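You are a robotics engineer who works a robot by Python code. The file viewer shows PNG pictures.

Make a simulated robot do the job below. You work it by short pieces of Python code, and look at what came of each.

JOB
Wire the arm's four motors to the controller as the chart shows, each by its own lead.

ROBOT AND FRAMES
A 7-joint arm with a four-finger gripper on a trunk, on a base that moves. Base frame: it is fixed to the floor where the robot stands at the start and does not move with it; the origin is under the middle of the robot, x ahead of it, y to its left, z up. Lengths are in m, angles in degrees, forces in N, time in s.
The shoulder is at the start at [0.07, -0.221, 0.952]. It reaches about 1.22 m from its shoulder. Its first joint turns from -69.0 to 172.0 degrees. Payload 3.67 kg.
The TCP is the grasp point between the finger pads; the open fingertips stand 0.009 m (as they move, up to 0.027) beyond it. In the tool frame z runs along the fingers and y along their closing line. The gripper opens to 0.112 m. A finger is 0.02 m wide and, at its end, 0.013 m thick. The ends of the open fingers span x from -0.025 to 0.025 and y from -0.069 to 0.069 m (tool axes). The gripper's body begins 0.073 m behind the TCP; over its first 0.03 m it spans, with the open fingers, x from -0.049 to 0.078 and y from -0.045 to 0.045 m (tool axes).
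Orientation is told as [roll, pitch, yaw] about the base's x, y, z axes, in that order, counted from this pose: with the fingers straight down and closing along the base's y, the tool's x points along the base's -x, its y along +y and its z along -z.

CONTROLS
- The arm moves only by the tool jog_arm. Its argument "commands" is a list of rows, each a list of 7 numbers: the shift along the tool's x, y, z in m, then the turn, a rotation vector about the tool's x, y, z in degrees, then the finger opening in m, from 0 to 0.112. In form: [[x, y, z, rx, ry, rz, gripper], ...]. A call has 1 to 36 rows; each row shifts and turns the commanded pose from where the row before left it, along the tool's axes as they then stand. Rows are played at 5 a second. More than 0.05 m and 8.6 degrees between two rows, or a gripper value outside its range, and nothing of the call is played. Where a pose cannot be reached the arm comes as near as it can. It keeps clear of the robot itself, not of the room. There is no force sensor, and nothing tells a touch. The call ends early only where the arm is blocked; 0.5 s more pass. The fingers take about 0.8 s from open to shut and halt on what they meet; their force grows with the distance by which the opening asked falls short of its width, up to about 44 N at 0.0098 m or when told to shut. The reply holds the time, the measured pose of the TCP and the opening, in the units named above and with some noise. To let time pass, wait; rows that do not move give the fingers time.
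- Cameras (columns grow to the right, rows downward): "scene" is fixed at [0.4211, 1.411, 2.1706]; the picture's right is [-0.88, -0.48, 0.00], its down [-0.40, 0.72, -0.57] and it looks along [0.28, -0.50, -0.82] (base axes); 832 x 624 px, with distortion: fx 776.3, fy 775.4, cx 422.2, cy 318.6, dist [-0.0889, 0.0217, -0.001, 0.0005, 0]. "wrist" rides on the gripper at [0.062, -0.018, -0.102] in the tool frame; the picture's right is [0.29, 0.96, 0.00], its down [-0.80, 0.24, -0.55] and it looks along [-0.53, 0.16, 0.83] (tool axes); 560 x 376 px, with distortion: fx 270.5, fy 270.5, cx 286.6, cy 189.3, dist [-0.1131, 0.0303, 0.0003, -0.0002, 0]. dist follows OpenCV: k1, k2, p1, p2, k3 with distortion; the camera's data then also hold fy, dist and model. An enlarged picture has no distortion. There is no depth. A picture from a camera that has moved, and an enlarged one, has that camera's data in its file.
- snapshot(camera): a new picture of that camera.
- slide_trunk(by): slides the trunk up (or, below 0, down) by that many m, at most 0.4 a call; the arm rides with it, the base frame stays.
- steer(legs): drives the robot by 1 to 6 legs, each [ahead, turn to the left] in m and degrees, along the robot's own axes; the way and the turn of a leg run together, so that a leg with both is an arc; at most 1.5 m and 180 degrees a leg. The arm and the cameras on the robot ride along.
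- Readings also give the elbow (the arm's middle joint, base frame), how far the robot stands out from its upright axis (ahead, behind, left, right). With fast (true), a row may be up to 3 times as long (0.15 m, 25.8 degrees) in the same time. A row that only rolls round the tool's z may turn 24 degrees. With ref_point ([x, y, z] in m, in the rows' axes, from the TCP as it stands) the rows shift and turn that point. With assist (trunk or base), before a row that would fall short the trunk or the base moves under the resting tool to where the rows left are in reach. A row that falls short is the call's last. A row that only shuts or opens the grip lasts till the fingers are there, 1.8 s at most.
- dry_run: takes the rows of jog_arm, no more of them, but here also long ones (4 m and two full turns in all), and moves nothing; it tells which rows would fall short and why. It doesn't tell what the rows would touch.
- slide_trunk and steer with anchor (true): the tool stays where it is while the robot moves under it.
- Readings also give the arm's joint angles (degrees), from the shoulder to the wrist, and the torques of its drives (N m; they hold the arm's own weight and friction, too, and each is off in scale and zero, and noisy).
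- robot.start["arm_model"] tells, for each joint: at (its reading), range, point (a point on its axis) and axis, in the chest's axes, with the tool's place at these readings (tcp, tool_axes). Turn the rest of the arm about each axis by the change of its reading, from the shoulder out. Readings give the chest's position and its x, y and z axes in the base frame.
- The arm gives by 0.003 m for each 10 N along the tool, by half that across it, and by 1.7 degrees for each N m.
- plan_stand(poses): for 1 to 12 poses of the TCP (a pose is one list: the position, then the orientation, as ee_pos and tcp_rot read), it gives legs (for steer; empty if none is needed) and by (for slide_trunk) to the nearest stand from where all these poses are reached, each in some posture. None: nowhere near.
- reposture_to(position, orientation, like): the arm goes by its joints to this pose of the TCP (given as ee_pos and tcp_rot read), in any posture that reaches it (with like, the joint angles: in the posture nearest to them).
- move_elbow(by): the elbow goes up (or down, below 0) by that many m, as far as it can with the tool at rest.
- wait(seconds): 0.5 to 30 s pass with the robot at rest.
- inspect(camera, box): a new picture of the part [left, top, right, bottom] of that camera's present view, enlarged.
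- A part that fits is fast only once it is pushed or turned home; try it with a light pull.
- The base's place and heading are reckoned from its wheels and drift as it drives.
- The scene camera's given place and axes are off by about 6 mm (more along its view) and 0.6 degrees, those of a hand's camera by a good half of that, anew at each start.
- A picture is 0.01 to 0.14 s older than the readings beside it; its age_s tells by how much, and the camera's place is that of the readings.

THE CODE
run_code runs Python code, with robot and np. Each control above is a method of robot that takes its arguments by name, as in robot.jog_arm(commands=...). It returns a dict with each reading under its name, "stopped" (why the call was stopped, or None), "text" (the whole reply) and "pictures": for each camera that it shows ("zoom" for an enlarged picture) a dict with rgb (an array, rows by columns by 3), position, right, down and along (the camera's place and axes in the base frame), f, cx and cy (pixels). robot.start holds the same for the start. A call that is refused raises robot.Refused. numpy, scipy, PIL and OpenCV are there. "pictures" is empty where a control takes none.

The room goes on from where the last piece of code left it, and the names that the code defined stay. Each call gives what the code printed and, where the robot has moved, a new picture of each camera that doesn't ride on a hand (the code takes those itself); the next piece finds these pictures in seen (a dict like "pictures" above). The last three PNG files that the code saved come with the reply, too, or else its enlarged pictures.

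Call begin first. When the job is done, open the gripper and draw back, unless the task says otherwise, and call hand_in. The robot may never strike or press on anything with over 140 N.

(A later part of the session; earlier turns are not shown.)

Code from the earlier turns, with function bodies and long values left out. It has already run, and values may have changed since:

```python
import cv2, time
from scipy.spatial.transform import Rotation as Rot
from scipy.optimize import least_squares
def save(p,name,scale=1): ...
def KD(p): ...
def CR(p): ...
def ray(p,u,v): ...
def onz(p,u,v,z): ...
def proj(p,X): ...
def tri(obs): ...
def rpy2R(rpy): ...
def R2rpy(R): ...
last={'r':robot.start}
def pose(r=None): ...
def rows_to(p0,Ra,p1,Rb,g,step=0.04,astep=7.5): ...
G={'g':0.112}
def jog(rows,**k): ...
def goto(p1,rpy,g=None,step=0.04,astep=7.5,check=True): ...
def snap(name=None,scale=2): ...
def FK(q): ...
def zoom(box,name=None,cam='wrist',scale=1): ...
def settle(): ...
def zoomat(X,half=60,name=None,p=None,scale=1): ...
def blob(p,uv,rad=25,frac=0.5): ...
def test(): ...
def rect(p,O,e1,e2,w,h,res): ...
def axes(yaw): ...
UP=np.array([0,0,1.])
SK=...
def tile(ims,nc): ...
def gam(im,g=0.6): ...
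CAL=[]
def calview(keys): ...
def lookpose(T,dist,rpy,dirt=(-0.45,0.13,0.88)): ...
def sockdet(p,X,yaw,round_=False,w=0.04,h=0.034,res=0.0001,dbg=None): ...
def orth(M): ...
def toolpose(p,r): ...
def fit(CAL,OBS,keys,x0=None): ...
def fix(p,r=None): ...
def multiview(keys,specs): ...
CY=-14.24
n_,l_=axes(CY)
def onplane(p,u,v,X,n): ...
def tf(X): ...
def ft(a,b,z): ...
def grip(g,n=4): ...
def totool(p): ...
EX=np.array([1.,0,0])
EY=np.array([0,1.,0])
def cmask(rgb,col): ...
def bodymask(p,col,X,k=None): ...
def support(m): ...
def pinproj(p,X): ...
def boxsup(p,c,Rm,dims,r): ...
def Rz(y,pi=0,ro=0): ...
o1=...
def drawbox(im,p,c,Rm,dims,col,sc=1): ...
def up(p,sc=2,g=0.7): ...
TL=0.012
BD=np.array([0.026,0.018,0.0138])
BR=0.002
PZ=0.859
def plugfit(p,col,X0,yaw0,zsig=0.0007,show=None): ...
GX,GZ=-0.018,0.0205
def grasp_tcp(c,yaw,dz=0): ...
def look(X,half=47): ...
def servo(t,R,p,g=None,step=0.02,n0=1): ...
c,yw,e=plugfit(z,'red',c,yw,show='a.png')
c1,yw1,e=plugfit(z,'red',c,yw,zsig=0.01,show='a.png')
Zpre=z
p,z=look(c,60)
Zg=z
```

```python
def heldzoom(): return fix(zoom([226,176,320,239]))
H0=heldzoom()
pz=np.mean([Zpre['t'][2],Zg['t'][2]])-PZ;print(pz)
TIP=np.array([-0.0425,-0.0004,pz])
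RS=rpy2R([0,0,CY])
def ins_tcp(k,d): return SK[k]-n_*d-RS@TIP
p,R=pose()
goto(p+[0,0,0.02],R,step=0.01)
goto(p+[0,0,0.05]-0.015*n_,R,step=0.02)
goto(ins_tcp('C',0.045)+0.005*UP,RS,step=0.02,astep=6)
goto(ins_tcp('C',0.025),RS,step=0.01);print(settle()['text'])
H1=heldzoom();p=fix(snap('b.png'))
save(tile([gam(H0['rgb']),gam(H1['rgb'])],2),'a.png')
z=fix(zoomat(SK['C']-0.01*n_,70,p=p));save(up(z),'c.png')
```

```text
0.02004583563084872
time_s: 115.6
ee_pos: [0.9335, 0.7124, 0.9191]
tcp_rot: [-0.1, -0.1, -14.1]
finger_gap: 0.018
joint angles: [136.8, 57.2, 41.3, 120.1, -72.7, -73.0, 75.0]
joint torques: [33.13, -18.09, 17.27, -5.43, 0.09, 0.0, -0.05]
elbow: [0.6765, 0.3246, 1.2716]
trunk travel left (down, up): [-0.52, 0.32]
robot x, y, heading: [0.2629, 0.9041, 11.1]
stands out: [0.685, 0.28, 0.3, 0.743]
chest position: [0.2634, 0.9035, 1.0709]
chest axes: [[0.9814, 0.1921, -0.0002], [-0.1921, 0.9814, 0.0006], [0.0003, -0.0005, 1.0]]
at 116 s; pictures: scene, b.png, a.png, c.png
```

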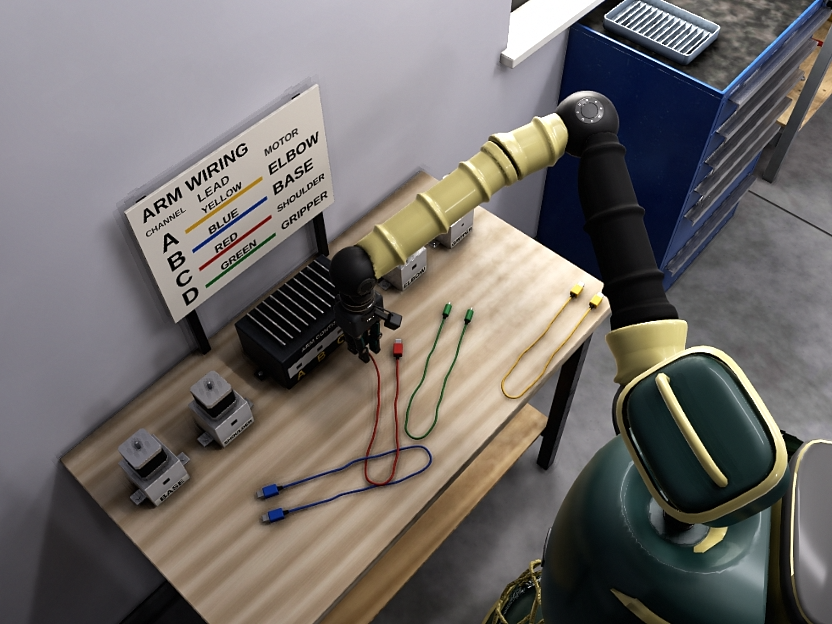

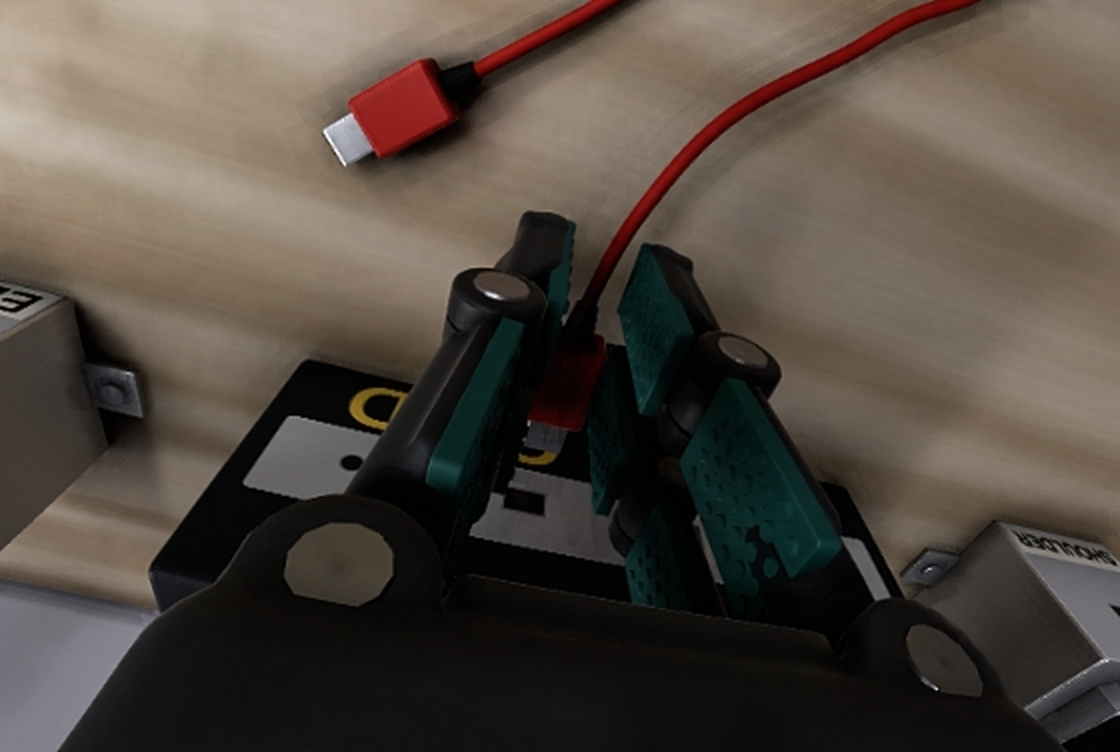

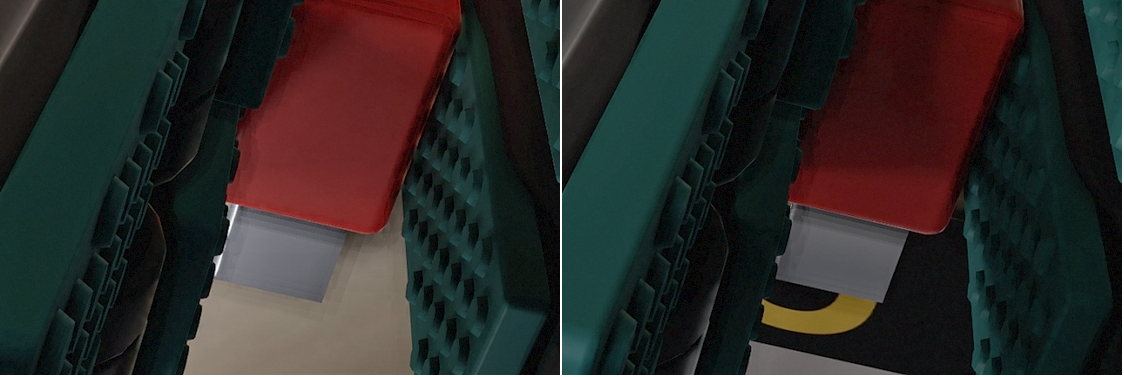

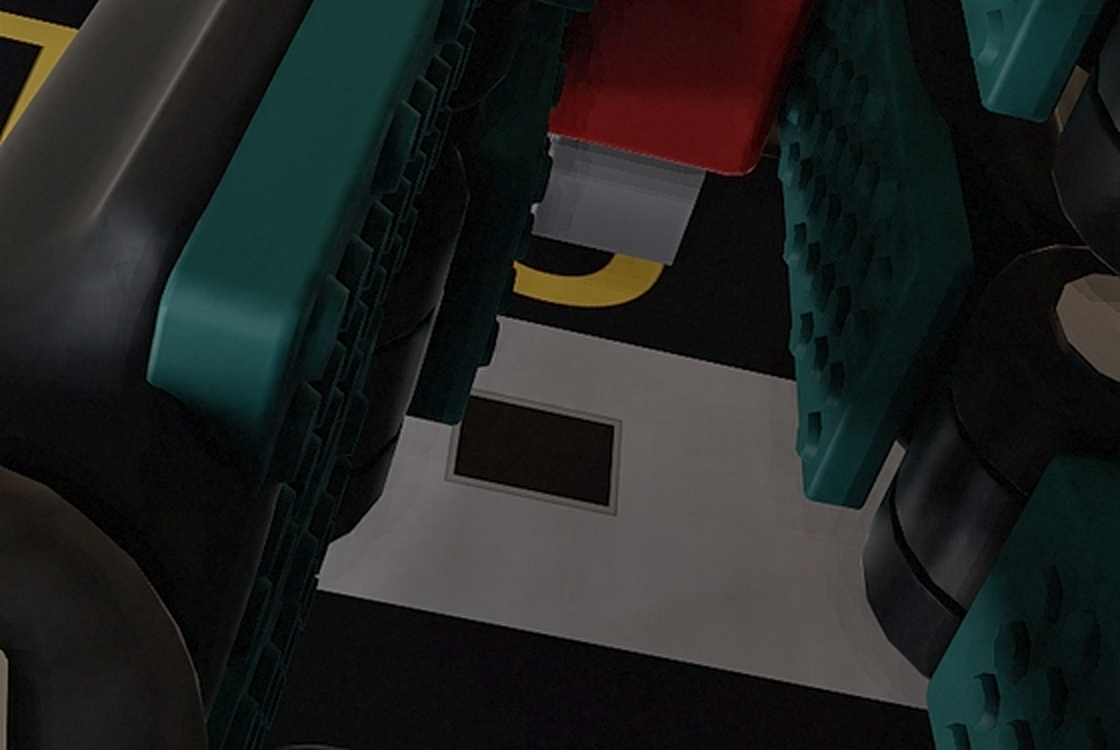

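```python
EZ=np.array([0,0,1.])
def tongueview(h,pz,res=0.00005):
    # top plane of tongue; picture: right=+y tool, down=-x tool
    return rect(totool(h),np.array([-0.037,0,pz-0.004]),EY,-EX,0.024,0.024,res)
def grid(im,step=20,col=(0,255,255)):
    im=im.copy()
    for k in range(0,im.shape[0],step):
        L=14 if k%(5*step)==0 else 6
        im[k,:L]=col;im[k,-L:]=col
    for k in range(0,im.shape[1],step):
        L=14 if k%(5*step)==0 else 6
        im[:L,k]=col;im[-L:,k]=col
    return im
q=totool(H1)
print(onplane(q,321,302,(pz-0.004)*EZ,EZ),onplane(q,347,231,(pz-0.004)*EZ,EZ),onplane(q,220,278,(pz-0.004)*EZ,EZ))
def sockmeas(z,k,dbg=None,X=None):
    X=SK[k] if X is None else X
    res=0.0001;w=0.03;h=0.024
    im=rect(z,X,-l_,-UP,w,h,res); g=cv2.GaussianBlur(im.astype(np.float32).mean(2),(0,0),1.0)
    if k in 'DG':
        yy,xx=np.mgrid[:90,:90]; T=np.clip(np.hypot(xx-44.5,yy-44.5)-31.5,0,1).astype(np.float32);c0=(45,45);T=cv2.GaussianBlur(T,(0,0),1.5)[:,:55]
    else:
        T=np.ones((120,160),np.float32);T[17:103,17:143]=0;c0=(80,60);T=cv2.GaussianBlur(T,(0,0),1.5)[:,:110]
    m=cv2.matchTemplate(g,T,cv2.TM_CCOEFF_NORMED);_,sc,_,(x,y)=cv2.minMaxLoc(m)
    def sub(a,b,c): return 0.5*(a-c)/(a-2*b+c) if (a-2*b+c)<0 else 0
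    dx=sub(*m[y,x-1:x+2]) if 0<x<m.shape[1]-1 else 0; dy=sub(*m[y-1:y+2,x]) if 0<y<m.shape[0]-1 else 0
    cx=x+dx+c0[0];cy=y+dy+c0[1]
    Y=X-l_*(cx*res-w/2)-UP*(cy*res-h/2)
    d=Y-z['position'];d/=np.linalg.norm(d);Y2=z['position']+d*((X-z['position'])@d)
    if dbg is not None:
        D_=gam(im).copy();cv2.drawMarker(D_,(int(cx),int(cy)),(255,0,0),0,20,1);dbg.append(D_)
    return Y2,sc
dbg=[];Y,sc=sockmeas(z,'C',dbg);print(Y-SK['C'],sc,z['R'].T@(Y-z['t']),R2rpy(z['R']))
save(tile([grid(gam(tongueview(H1,pz))),cv2.resize(dbg[0],None,fx=2,fy=2)],2),'a.png')
```

```text
[-0.0404  0.0055  0.016 ] [-0.031   0.0055  0.016 ] [-0.0402 -0.0048  0.016 ]
[-0.0001  0.0004 -0.0002] 0.9506317973136902 [-0.0664  0.0012  0.0198] [ -0.0476  -0.1383 -13.9483]
at 116 s; pictures: a.png
```

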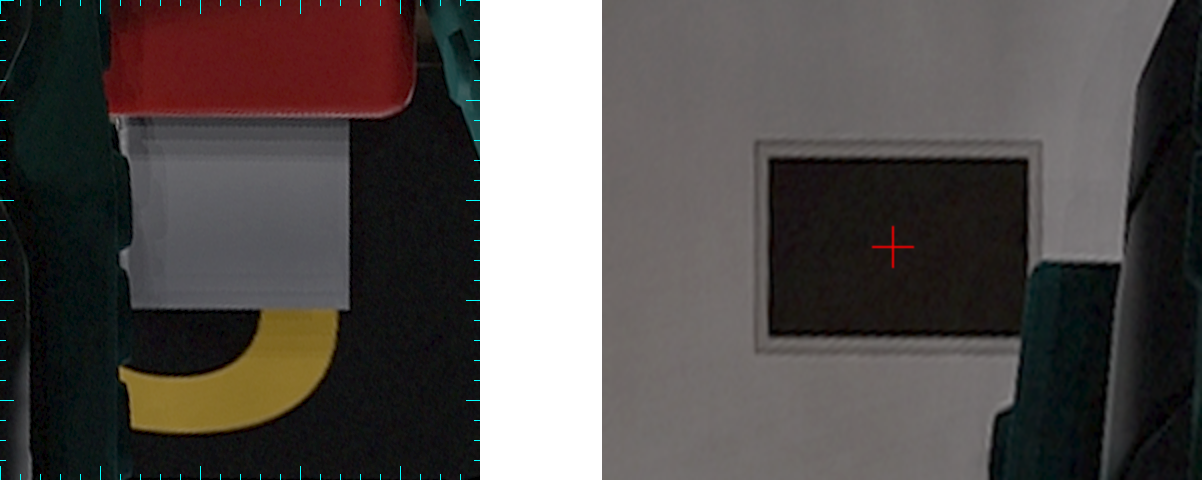

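```python
TIP=np.array([-0.041,-0.0004,pz])
def meas(k,dbg=None):
    settle(); z=fix(zoom([220,200,314,263])); Y,sc=sockmeas(z,k,dbg)
    tip=z['t']+z['R']@TIP; e=Y-tip; e0=SK[k]-tip
    print('%s vis d=%.1f lat=%.2f up=%.2f sc=%.2f | read d=%.1f lat=%.2f up=%.2f | rpy'%(k,e@n_*1e3,e@l_*1e3,e[2]*1e3,sc,e0@n_*1e3,e0@l_*1e3,e0[2]*1e3),(R2rpy(z['R'])-[0,0,CY]).round(2))
    return z,e,sc
def nudge(z,dw,rot=True,step=0.004,n0=1):
    # shift the tongue tip by dw (world), and turn the tool square to the face about that tip
    R=z['R'];Rb=RS if rot else R
    tip=z['t']+R@TIP
    return servo(tip+dw-Rb@TIP,Rb,z,step=step,n0=n0)
z,e,sc=meas('C')
for d in (0.016,0.012,0.009):
    nudge(z,e-d*n_); dbg=[]; z,e,sc=meas('C',dbg)
save(up(z),'a.png');save(dbg[0],'b.png')
```

```text
C vis d=25.5 lat=1.75 up=0.32 sc=0.95 | read d=25.6 lat=1.33 up=0.44 | rpy [-0.05 -0.14  0.29]
C vis d=15.2 lat=-0.10 up=-0.18 sc=0.96 | read d=14.7 lat=-0.50 up=-0.78 | rpy [ 0.01 -0.07 -0.21]
C vis d=12.3 lat=-0.52 up=-0.66 sc=0.95 | read d=12.2 lat=-1.22 up=-0.93 | rpy [-0.07  0.   -0.21]
C vis d=9.5 lat=0.35 up=0.32 sc=0.91 | read d=9.2 lat=0.07 up=-0.05 | rpy [0.38 0.32 0.27]
at 120 s; pictures: scene, a.png, b.png
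```

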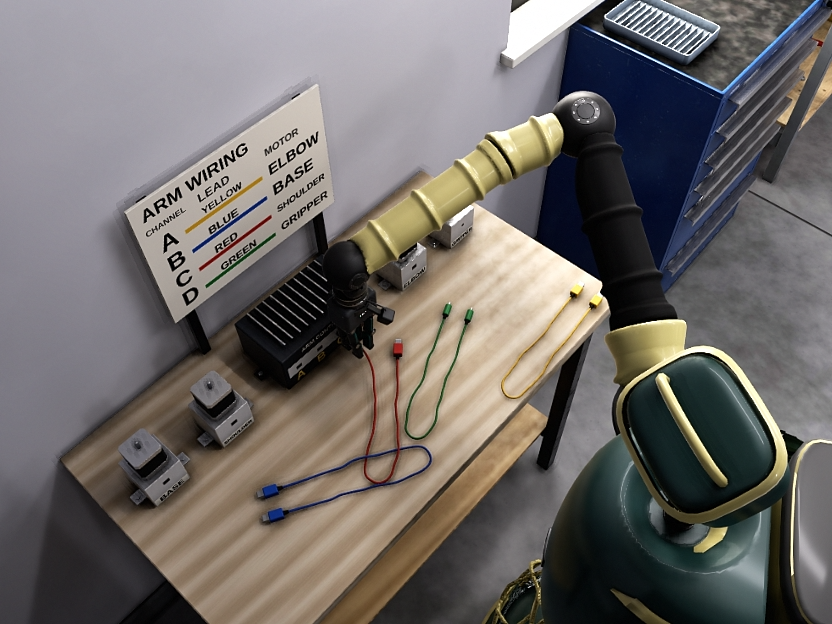

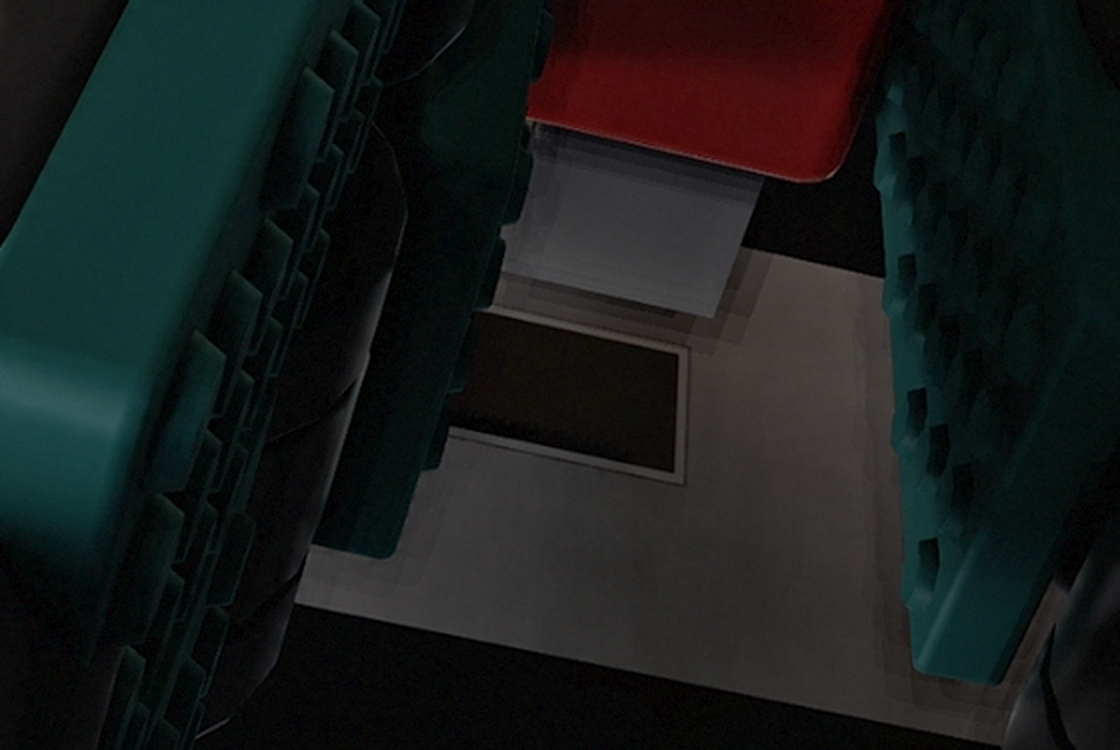

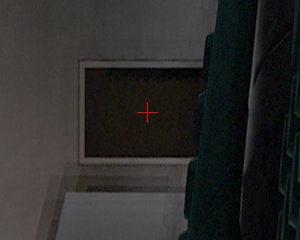

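```python
def sockmeas(z,k,dbg=None,X=None,top=None):
    X=SK[k] if X is None else X
    res=0.0001;w=0.03;h=0.024
    dist=(X-z['t']-z['R']@TIP)@n_
    im=rect(z,X,-l_,-UP,w,h,res); g=cv2.GaussianBlur(im.astype(np.float32).mean(2),(0,0),1.0)
    vis=int(np.clip((dist-0.0008)*1.1/res,12,200))
    if k in 'DG':
        yy,xx=np.mgrid[:90,:90]; T=np.clip(np.hypot(xx-44.5,yy-44.5)-32,0,1).astype(np.float32);c0=(45,45);T=cv2.GaussianBlur(T,(0,0),1.5)[:13+vis,:55]
    else:
        T=np.ones((120,160),np.float32);T[16:104,16:144]=0;c0=(80,60);T=cv2.GaussianBlur(T,(0,0),1.5)[:16+vis,:100]
    m=cv2.matchTemplate(g,T,cv2.TM_CCOEFF_NORMED)
    x0,y0=150-c0[0],120-c0[1];mk=np.zeros(m.shape,np.uint8);mk[y0-35:y0+36,x0-30:x0+31]=1
    _,sc,_,(x,y)=cv2.minMaxLoc(m,mk)
    def sub(a,b,c): return float(np.clip(0.5*(a-c)/(a-2*b+c),-1,1)) if (a-2*b+c)<0 else 0
    cx=x+sub(*m[y,x-1:x+2])+c0[0];cy=y+sub(*m[y-1:y+2,x])+c0[1]
    Y=X-l_*(cx*res-w/2)-UP*(cy*res-h/2)
    d=Y-z['position'];d/=np.linalg.norm(d);Y2=z['position']+d*((X-z['position'])@d)
    if dbg is not None:
        D_=gam(im,0.5).copy();cv2.drawMarker(D_,(int(cx),int(cy)),(255,0,0),0,20,1);dbg.append(D_)
    return Y2,sc
dbg=[]
def lat(e,gain=0.7): return gain*(e-(e@n_)*n_)
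for d in (0.005,0.002):
    nudge(z,(e@n_-d)*n_+lat(e),rot=False); z,e,sc=meas('C',dbg)
save(up(z,g=0.5),'a.png');save(tile(dbg,2),'b.png',2)
```

```text
C vis d=4.8 lat=0.05 up=0.47 sc=0.84 | read d=5.1 lat=0.03 up=0.71 | rpy [0.28 0.36 0.35]
C vis d=1.2 lat=-2.41 up=0.07 sc=0.74 | read d=2.2 lat=-0.22 up=1.27 | rpy [0.38 0.34 0.26]
at 122 s; pictures: scene, a.png, b.png
```

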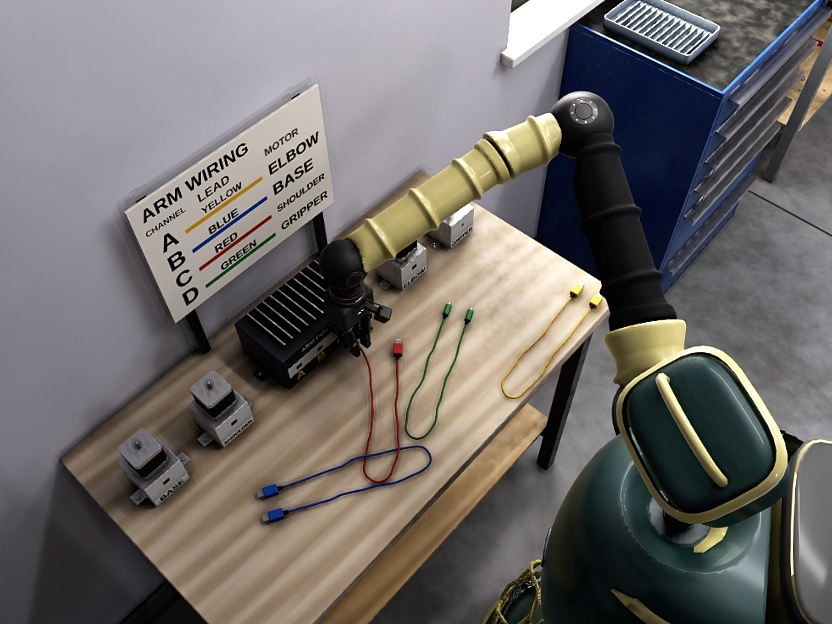

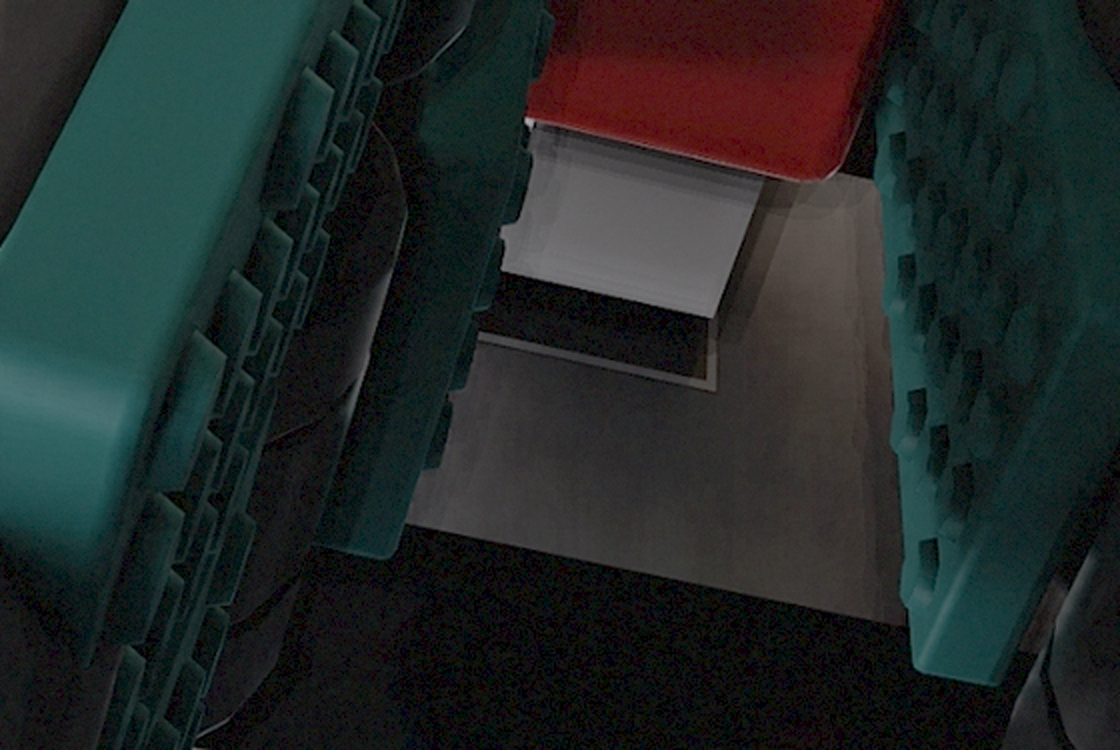

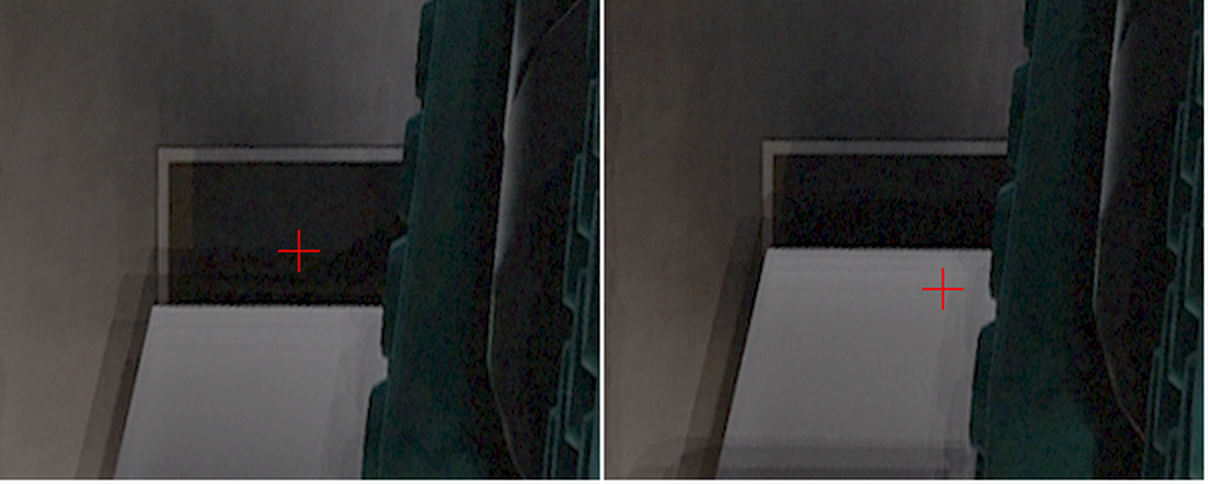

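```python
def peek(k,dbg):
    r=settle(); z=fix(zoom([220,190,314,253])); e0=SK[k]-z['t']-z['R']@TIP
    print('%s read d=%.1f lat=%.2f up=%.2f'%(k,e0@n_*1e3,e0@l_*1e3,e0[2]*1e3),(R2rpy(z['R'])-[0,0,CY]).round(2),r['joint torques'],r['finger_gap'])
    dbg.append(gam(z['rgb'],0.5)); return z,e0
dbg=[];z,e0=peek('C',dbg)
nudge(z,0.001*n_+0.0009*UP,rot=False);z,e0=peek('C',dbg)
nudge(z,0.002*n_,rot=False);z,e0=peek('C',dbg)
nudge(z,0.002*n_,rot=False);z,e0=peek('C',dbg)
save(tile(dbg,2),'a.png')
```

```text
C read d=2.2 lat=-0.22 up=1.27 [0.39 0.34 0.26] [33.65, -17.75, 17.24, -5.55, 0.03, 0.07, -0.02] 0.018
C read d=1.1 lat=-0.72 up=-0.18 [0.23 0.48 0.07] [34.4, -18.62, 17.81, -6.26, -0.14, 0.57, -0.1] 0.018
C read d=-0.4 lat=-0.38 up=-0.18 [ 0.16  0.43 -0.1 ] [33.43, -19.25, 17.31, -6.47, -0.4, 1.25, -0.22] 0.018
C read d=-2.6 lat=0.23 up=-1.38 [ 0.16  0.39 -0.08] [33.8, -19.38, 18.17, -7.29, -0.78, 1.35, -0.21] 0.018
at 126 s; pictures: scene, a.png
```

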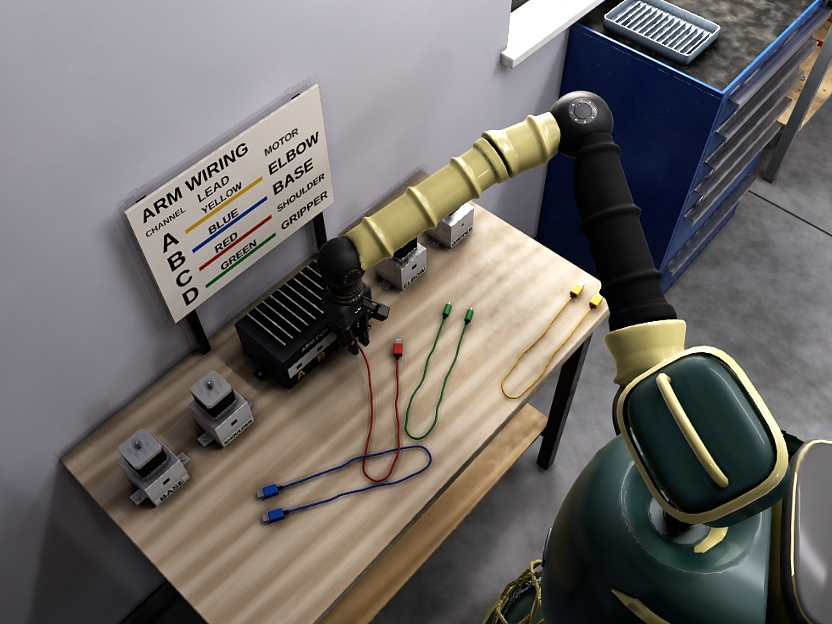

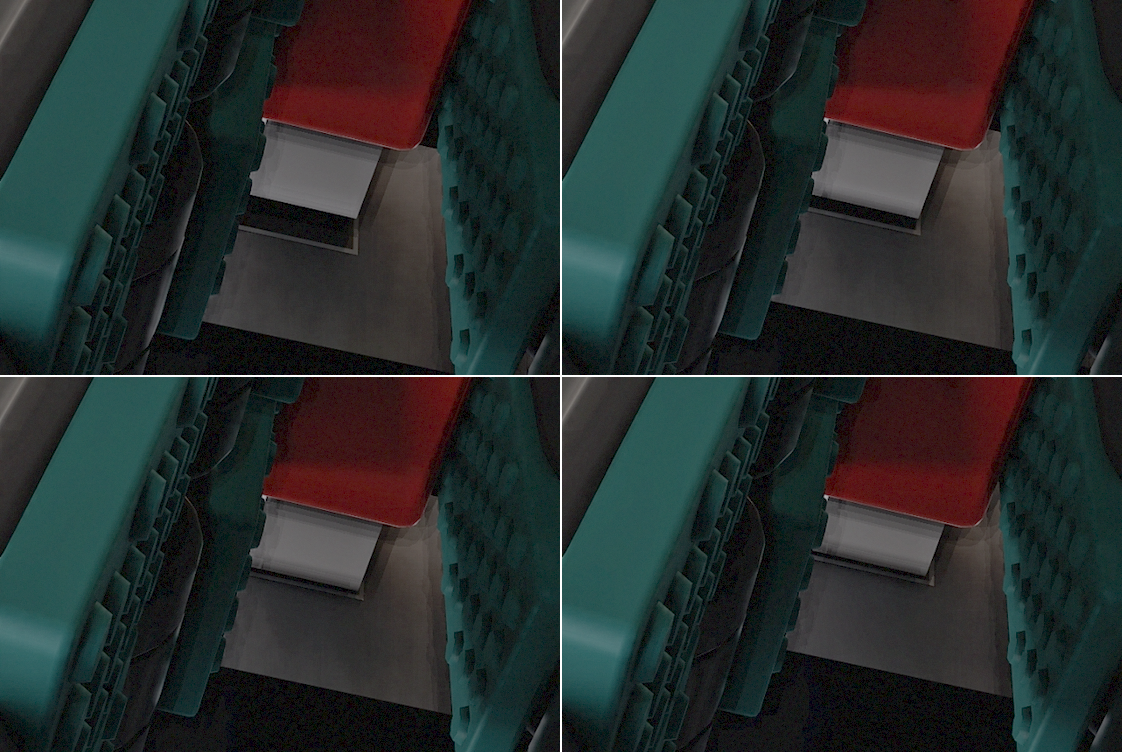

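```python
dbg=[]
for i in range(4):
    nudge(z,(0.003 if i<3 else 0.0015)*n_,rot=False);z,e0=peek('C',dbg)
    if np.hypot(*last['r']['joint torques'][4:6])>5: break
save(tile(dbg,2),'a.png')
```

```text
C read d=-5.2 lat=-0.28 up=-1.47 [0.19 0.45 0.05] [34.55, -19.54, 18.57, -7.48, -0.87, 1.38, -0.19] 0.018
C read d=-6.3 lat=-0.50 up=-1.53 [0.19 0.84 0.02] [36.48, -19.2, 19.35, -11.45, -2.02, 1.55, -0.12] 0.018
C read d=-9.0 lat=0.16 up=-0.69 [0.26 0.85 0.04] [36.51, -18.26, 19.42, -9.83, -2.04, 1.55, -0.17] 0.018
C read d=-10.3 lat=-0.43 up=-1.01 [0.25 0.83 0.14] [36.53, -18.3, 18.53, -10.42, -2.0, 1.07, -0.02] 0.018
at 130 s; pictures: scene, a.png
```

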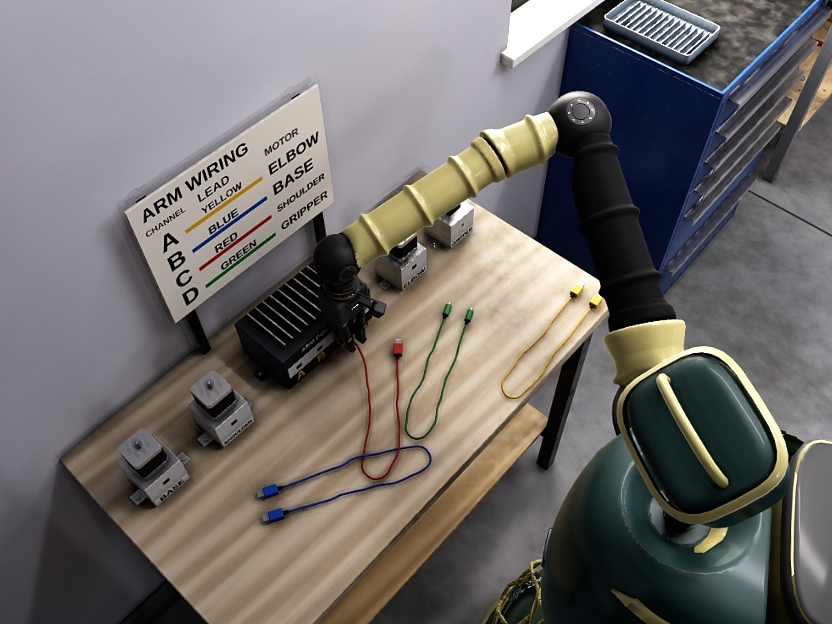

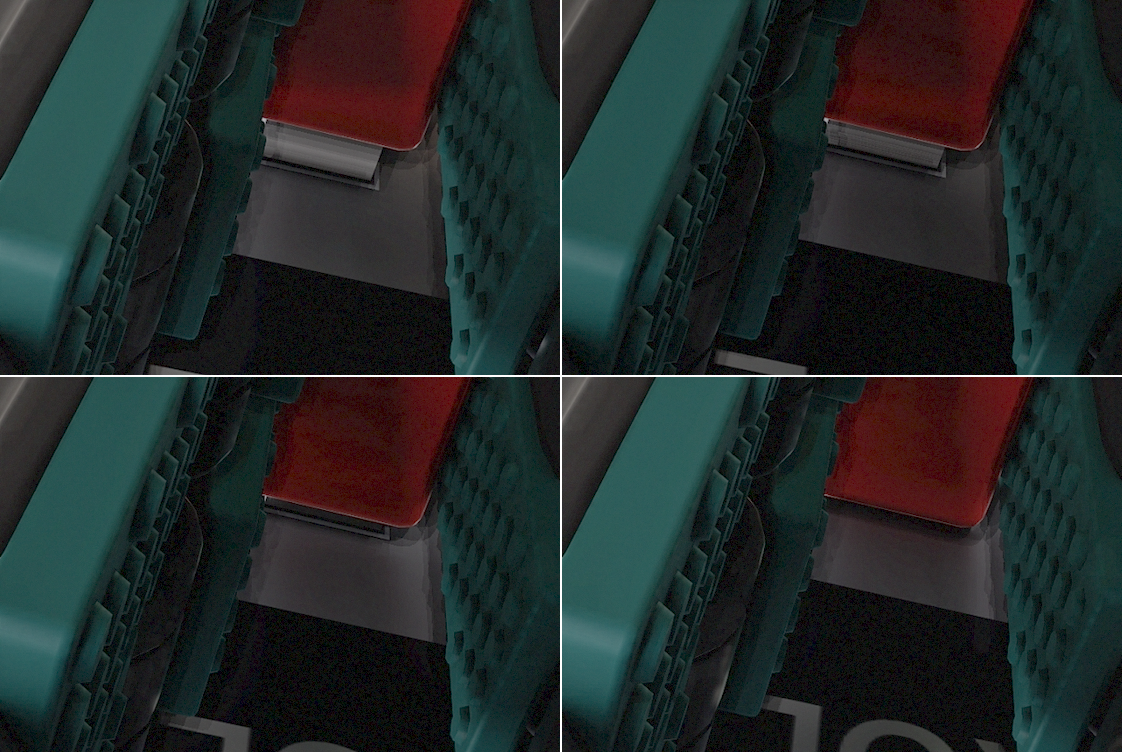

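```python
dbg=[]
for i in range(4):
    nudge(z,0.0015*n_,rot=False);z,e0=peek('C',dbg)
    if np.hypot(*last['r']['joint torques'][4:6])>4.5: break
save(tile(dbg,2),'a.png')
```

```text
C read d=-10.3 lat=-0.44 up=-1.00 [0.25 0.79 0.14] [36.72, -17.16, 18.01, -12.3, -2.68, 1.31, -0.1] 0.018
C read d=-10.7 lat=-0.37 up=-1.52 [0.19 0.85 0.19] [36.78, -18.12, 18.72, -13.04, -3.07, 2.03, -0.17] 0.018
C read d=-10.7 lat=-0.38 up=-1.48 [0.11 0.87 0.17] [34.49, -17.45, 17.61, -14.95, -3.92, 2.37, -0.23] 0.018
at 133 s; pictures: scene, a.png
```

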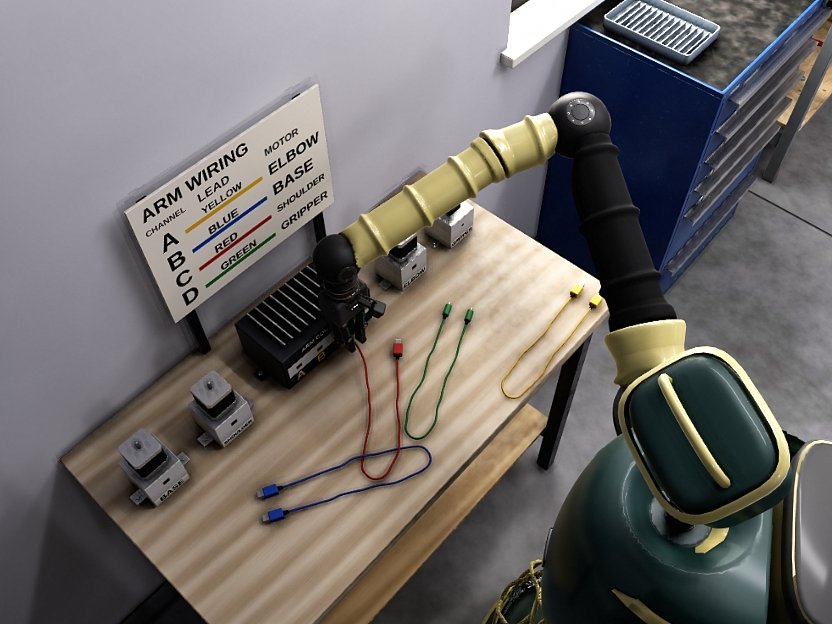

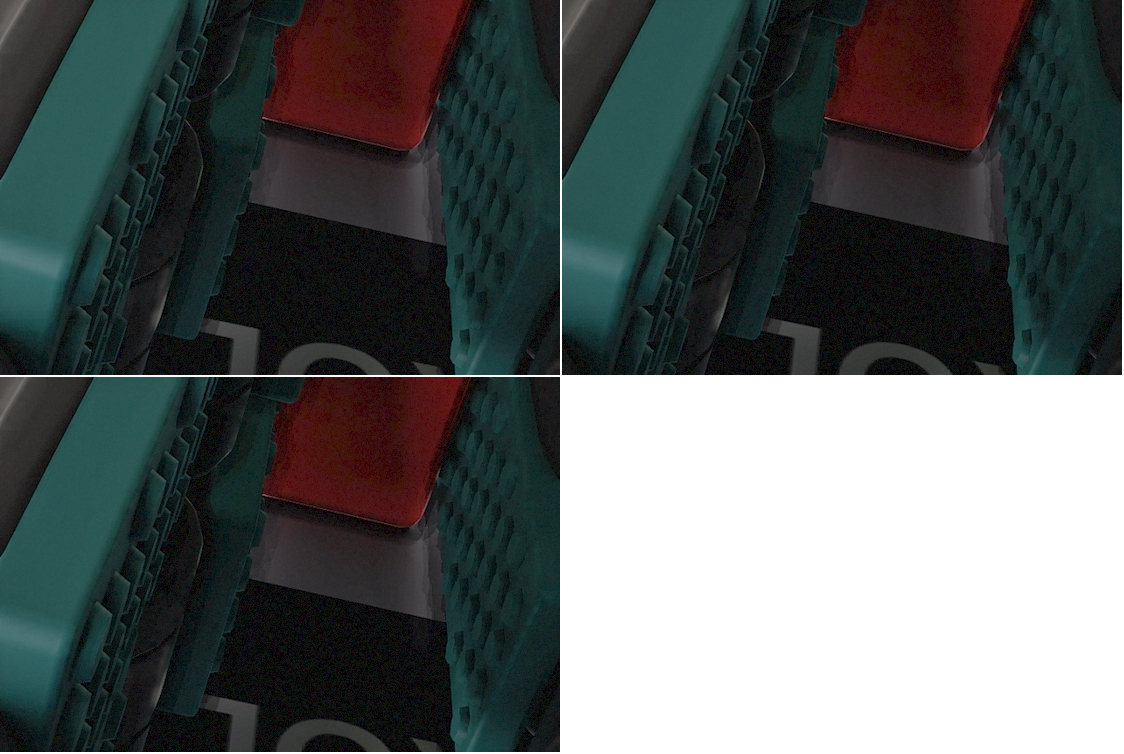

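```python
c=CAL[0];zc=fix(c['zs']['C'],c['r'])
a=grid(gam(rect(zc,SK['C'],-l_,-UP,0.04,0.04,0.0001),0.5),10)
b=grid(gam(rect(z,SK['C'],-l_,-UP,0.04,0.04,0.0001),0.4),10)
save(tile([a,b],2),'a.png',1.5)
```

```text
at 133 s; pictures: a.png
```

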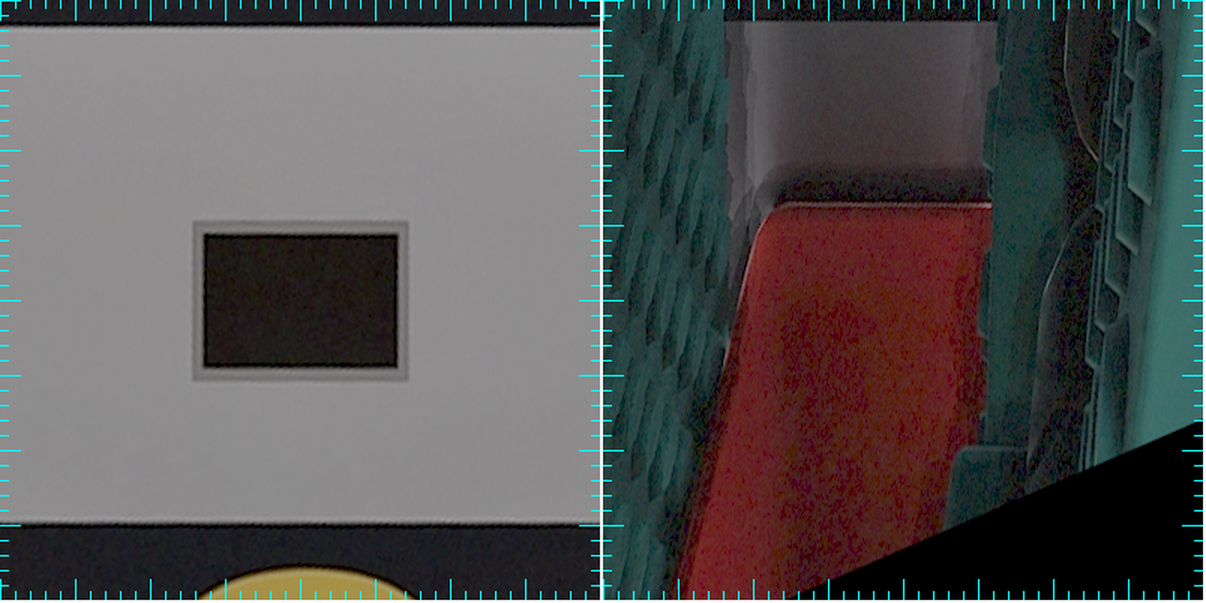

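```python
def jac(r):
    q=np.array(r['joint angles']);C=np.array(r['chest axes']).T;p0,Ra=FK(q);J=np.zeros((6,7))
    tip0=p0+Ra@TIP
    for i in range(7):
        d=np.zeros(7);d[i]=0.01;p1,Rb=FK(q+d)
        J[:3,i]=C@(p1+Rb@TIP-tip0)/np.radians(0.01);J[3:,i]=C@Rot.from_matrix(Rb@Ra.T).as_rotvec()/np.radians(0.01)
    return J
SIG=np.array([1.0,0.8,0.7,0.6,0.1,0.1,0.08])
def force(r,t0):
    J=jac(r)[:3];F=np.linalg.lstsq(J.T/SIG[:,None],(np.array(r['joint torques'])-t0)/SIG,rcond=None)[0]
    return np.array([F@n_,F@l_,F[2]])
T0=np.array([33.4,-17.9,17.25,-5.5,0.05,0.05,-0.03])
def peek(k,dbg):
    r=settle(); z=fix(zoom([220,190,314,253])); e0=SK[k]-z['t']-z['R']@TIP; F=force(r,T0)
    print('%s read d=%.1f lat=%.2f up=%.2f'%(k,e0@n_*1e3,e0@l_*1e3,e0[2]*1e3),(R2rpy(z['R'])-[0,0,CY]).round(2),'F',F.round(1),r['finger_gap'])
    dbg.append(gam(z['rgb'],0.5)); last['F']=F; return z,e0
dbg=[];z,e0=peek('C',dbg)
for i in range(8):
    nudge(z,-(0.003 if last['F'][0]>8 else 0.0012)*n_,rot=False);z,e0=peek('C',dbg)
    if last['F'][0]<-3.0 or e0@n_>-0.0095: break
save(tile(dbg[-4:],2),'a.png')
```

```text
C read d=-10.7 lat=-0.38 up=-1.48 [0.11 0.87 0.17] F [19.4  4.  -2.9] 0.018
C read d=-10.7 lat=-0.40 up=-1.52 [0.14 0.85 0.18] F [15.5  3.8 -1.2] 0.018
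C read d=-10.9 lat=-0.59 up=-1.22 [0.14 0.64 0.04] F [6.4 3.6 0.2] 0.018
C read d=-10.9 lat=-0.54 up=-1.19 [0.16 0.59 0.04] F [2.1 3.2 1.7] 0.018
C read d=-10.7 lat=-0.86 up=-1.47 [0.15 0.44 0.03] F [-2.1  3.2  2.5] 0.018
C read d=-11.1 lat=0.26 up=-0.81 [ 0.18  0.05 -0.06] F [-7.4  5.3  1.1] 0.018
at 139 s; pictures: scene, a.png
```

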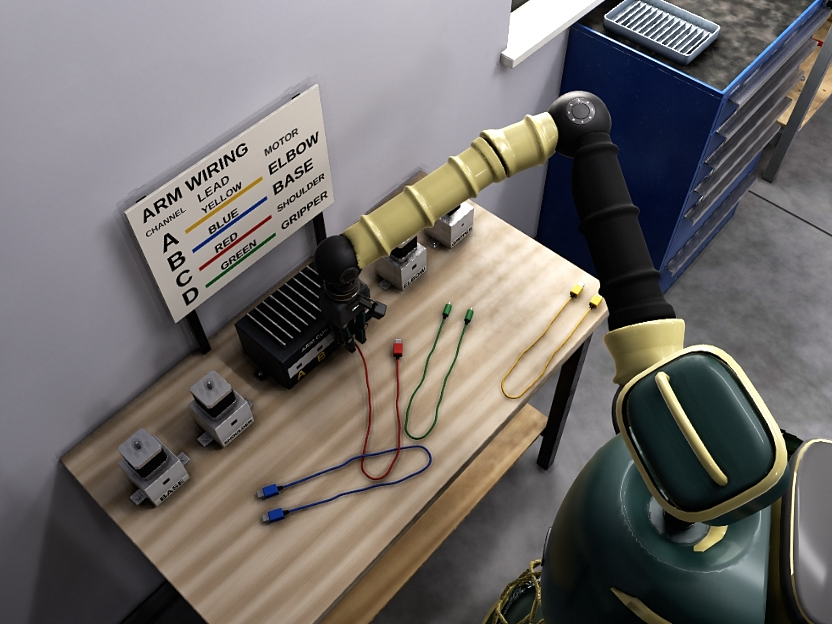

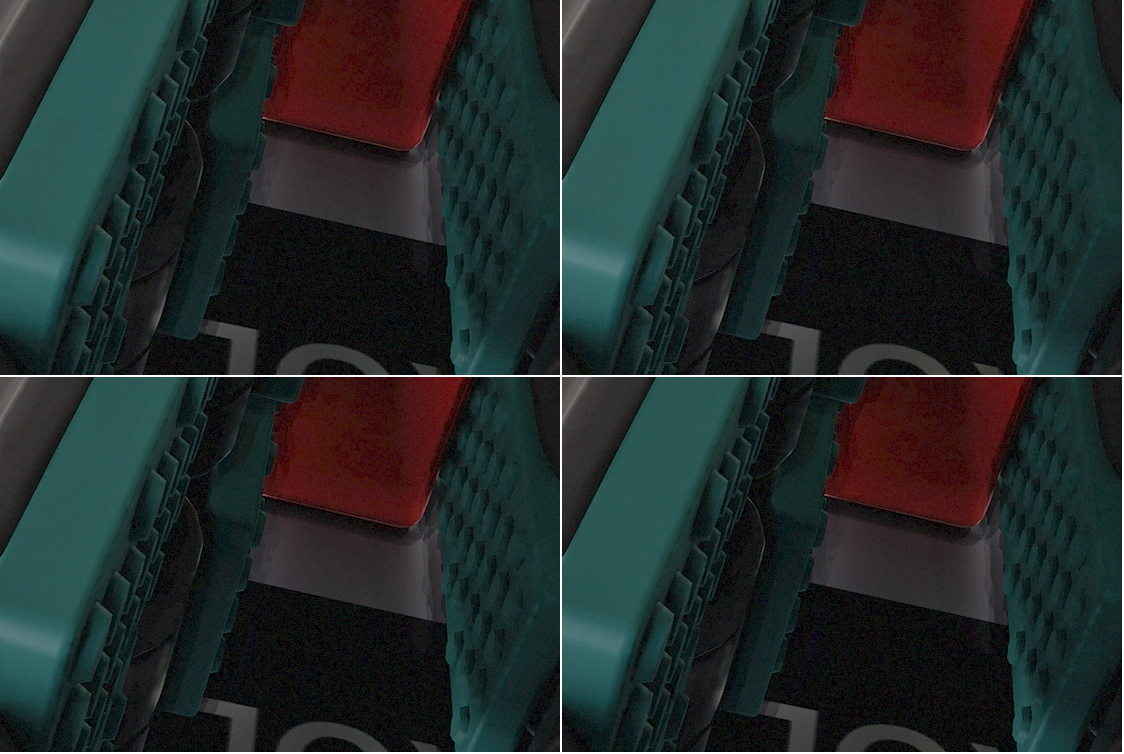

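```python
dbg=[]
nudge(z,0.006*n_-0.0005*l_,rot=False);z,e0=peek('C',dbg)
nudge(z,-0.003*n_,rot=False);z,e0=peek('C',dbg)
def release(g=0.032):
    jog([[0,0,0,0,0,0,float(x)] for x in (0.016,0.021,0.026,g,g)]);G['g']=g
    jog([[0.002,0,0,0,0,0,g]]+[[0.001,0,-0.015,0,0,0,g]]*2+[[0.005,0,-0.025,0,0,0,g]]*2)
release();settle()
p,z=look(SK['C']-0.015*n_,60);save(up(z),'a.png');save(p,'b.png',2)
```

```text
C read d=-11.2 lat=0.56 up=-0.19 [0.27 0.84 0.12] F [10.1  2.9  0.4] 0.018
C read d=-10.9 lat=0.16 up=-0.97 [0.35 0.5  0.18] F [0.3 1.9 2.3] 0.018
at 144 s; pictures: scene, a.png, b.png
```

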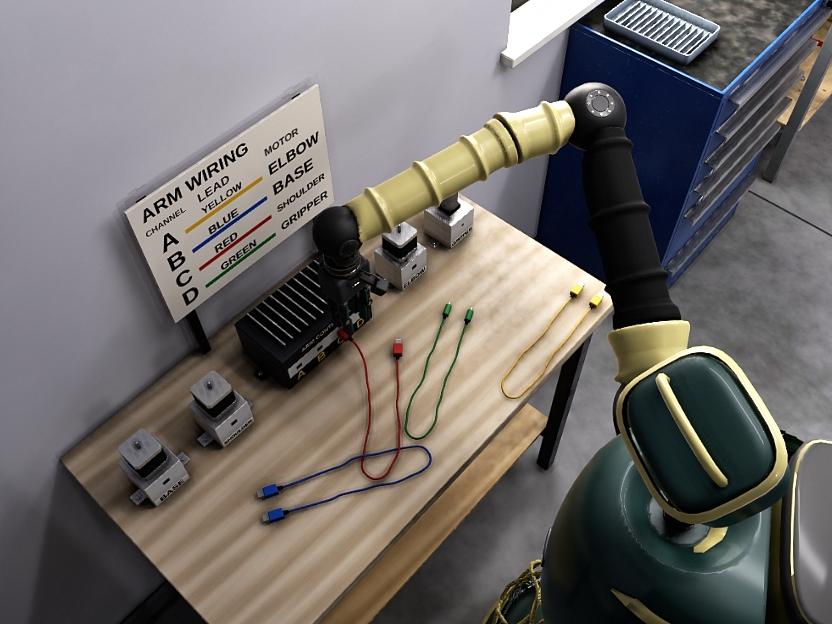

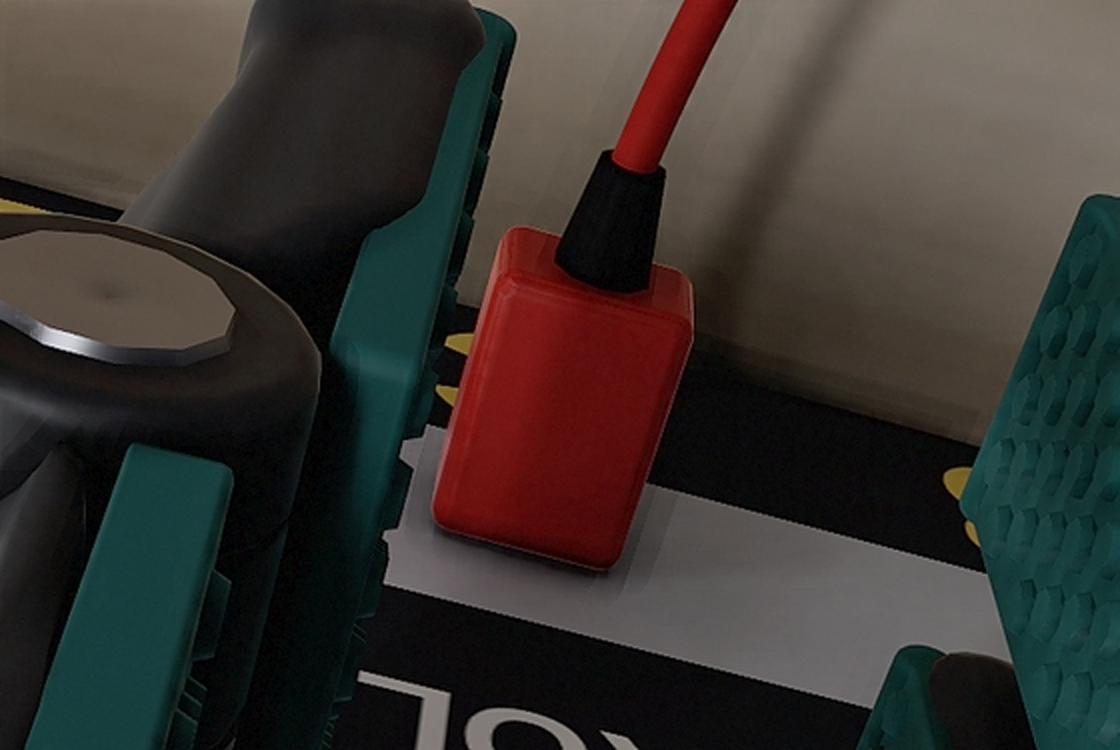

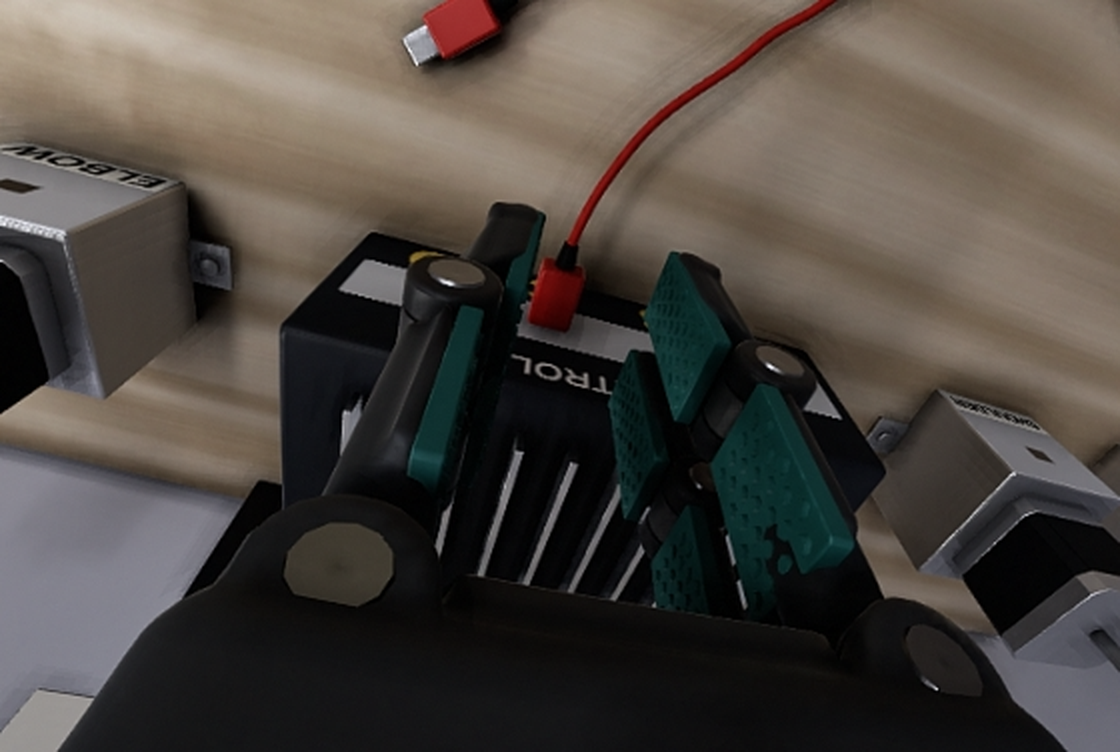

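```python
def seat(z,col,k):
    X0=SK[k]-0.013*n_;h=support(bodymask(z,col,X0))
    o=least_squares(lambda x:np.r_[boxsup(z,X0+x[0]*n_/1e3+x[1]*l_/1e3+x[2]*UP/1e3,Rz(CY+x[3],x[4]),BD,BR)-h,x[2]/0.3*3],np.zeros(5),loss='soft_l1')
    return o.x.round(2),o.fun.std().round(2)
print(seat(z,'red','C'))
sc_=lambda b:robot.inspect(camera='scene',box=b)['pictures']['zoom']
z1,z2,z3,z4=sc_([220,240,400,400]),sc_([360,160,500,300]),sc_([100,360,300,530]),sc_([350,270,630,470])
co=[(z1,(375,492),SK['A']),(z1,(456,421),SK['B']),(z1,(535,353),SK['C']),(z1,(611,289),SK['D']),(z2,(346,477),SK['E']),(z2,(561,291),SK['G']),(z3,(546,226),SK['S']),(z3,(296,443),SK['Z']),
    (z4,(143,246),np.array([0.8874,0.661,0.859])),(z4,(728,107),np.array([0.5732,0.3602,0.859])),(z3,(698,563),np.array([0.9129,1.072,0.859]))]
def scfix(p,x=None):
    x=SX if x is None else x;q=dict(p);C=Rot.from_rotvec(x[:3]).as_matrix()@orth(CR(p));q.update(position=p['position']+x[3:],right=C[:,0],down=C[:,1],along=C[:,2]);return q
o=least_squares(lambda x:np.concatenate([proj(scfix(p,x),X)[0]-uv for p,uv,X in co]),np.zeros(6),loss='soft_l1');SX=o.x;print(SX,o.fun.round(1))
def topmap(name='m.png',zz=0.855):
    p=scfix(robot.snapshot(camera='scene')['pictures']['scene'])
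    # 1 px = 1 mm; centre a=-0.1,b=-0.1 ; right=-b, down=-a
    im=rect(p,ft(-0.1,-0.1,zz),-l_,-n_,1.1,0.6,0.001).copy()
    for b in np.arange(-0.6,0.45,0.1):
        u=int(round(550-(b+0.1)*1000));cv2.line(im,(u,590),(u,600),(0,255,255));cv2.putText(im,'%.1f'%b,(u-12,585),0,0.4,(0,255,255))
    for a in np.arange(-0.3,0.15,0.1):
        v=int(round(300-(a+0.1)*1000));cv2.line(im,(0,v),(10,v),(0,255,255));cv2.putText(im,'%.1f'%a,(12,v+4),0,0.4,(0,255,255))
    save(im,name);return im
def m2w(u,v,z=0.858): return ft(-0.1-(v-300)/1000,-0.1-(u-550)/1000,z)
im=topmap()
```

```text
(array([-0.41, -0.06,  0.  ,  0.33, 12.27]), np.float64(1.05))
[-0.0141 -0.0112 -0.0267  0.0179  0.0026 -0.0041] [ 0.8 -0.5  1.1  0.5  0.7  0.8  0.7 -1.   0.1 -0.6 -0.2 -0.1  0.4  0.4 -1.8  1.1 -0.4  4.2 -1.6 -0.4 -2.  -2.4]
at 144 s; pictures: m.png
```

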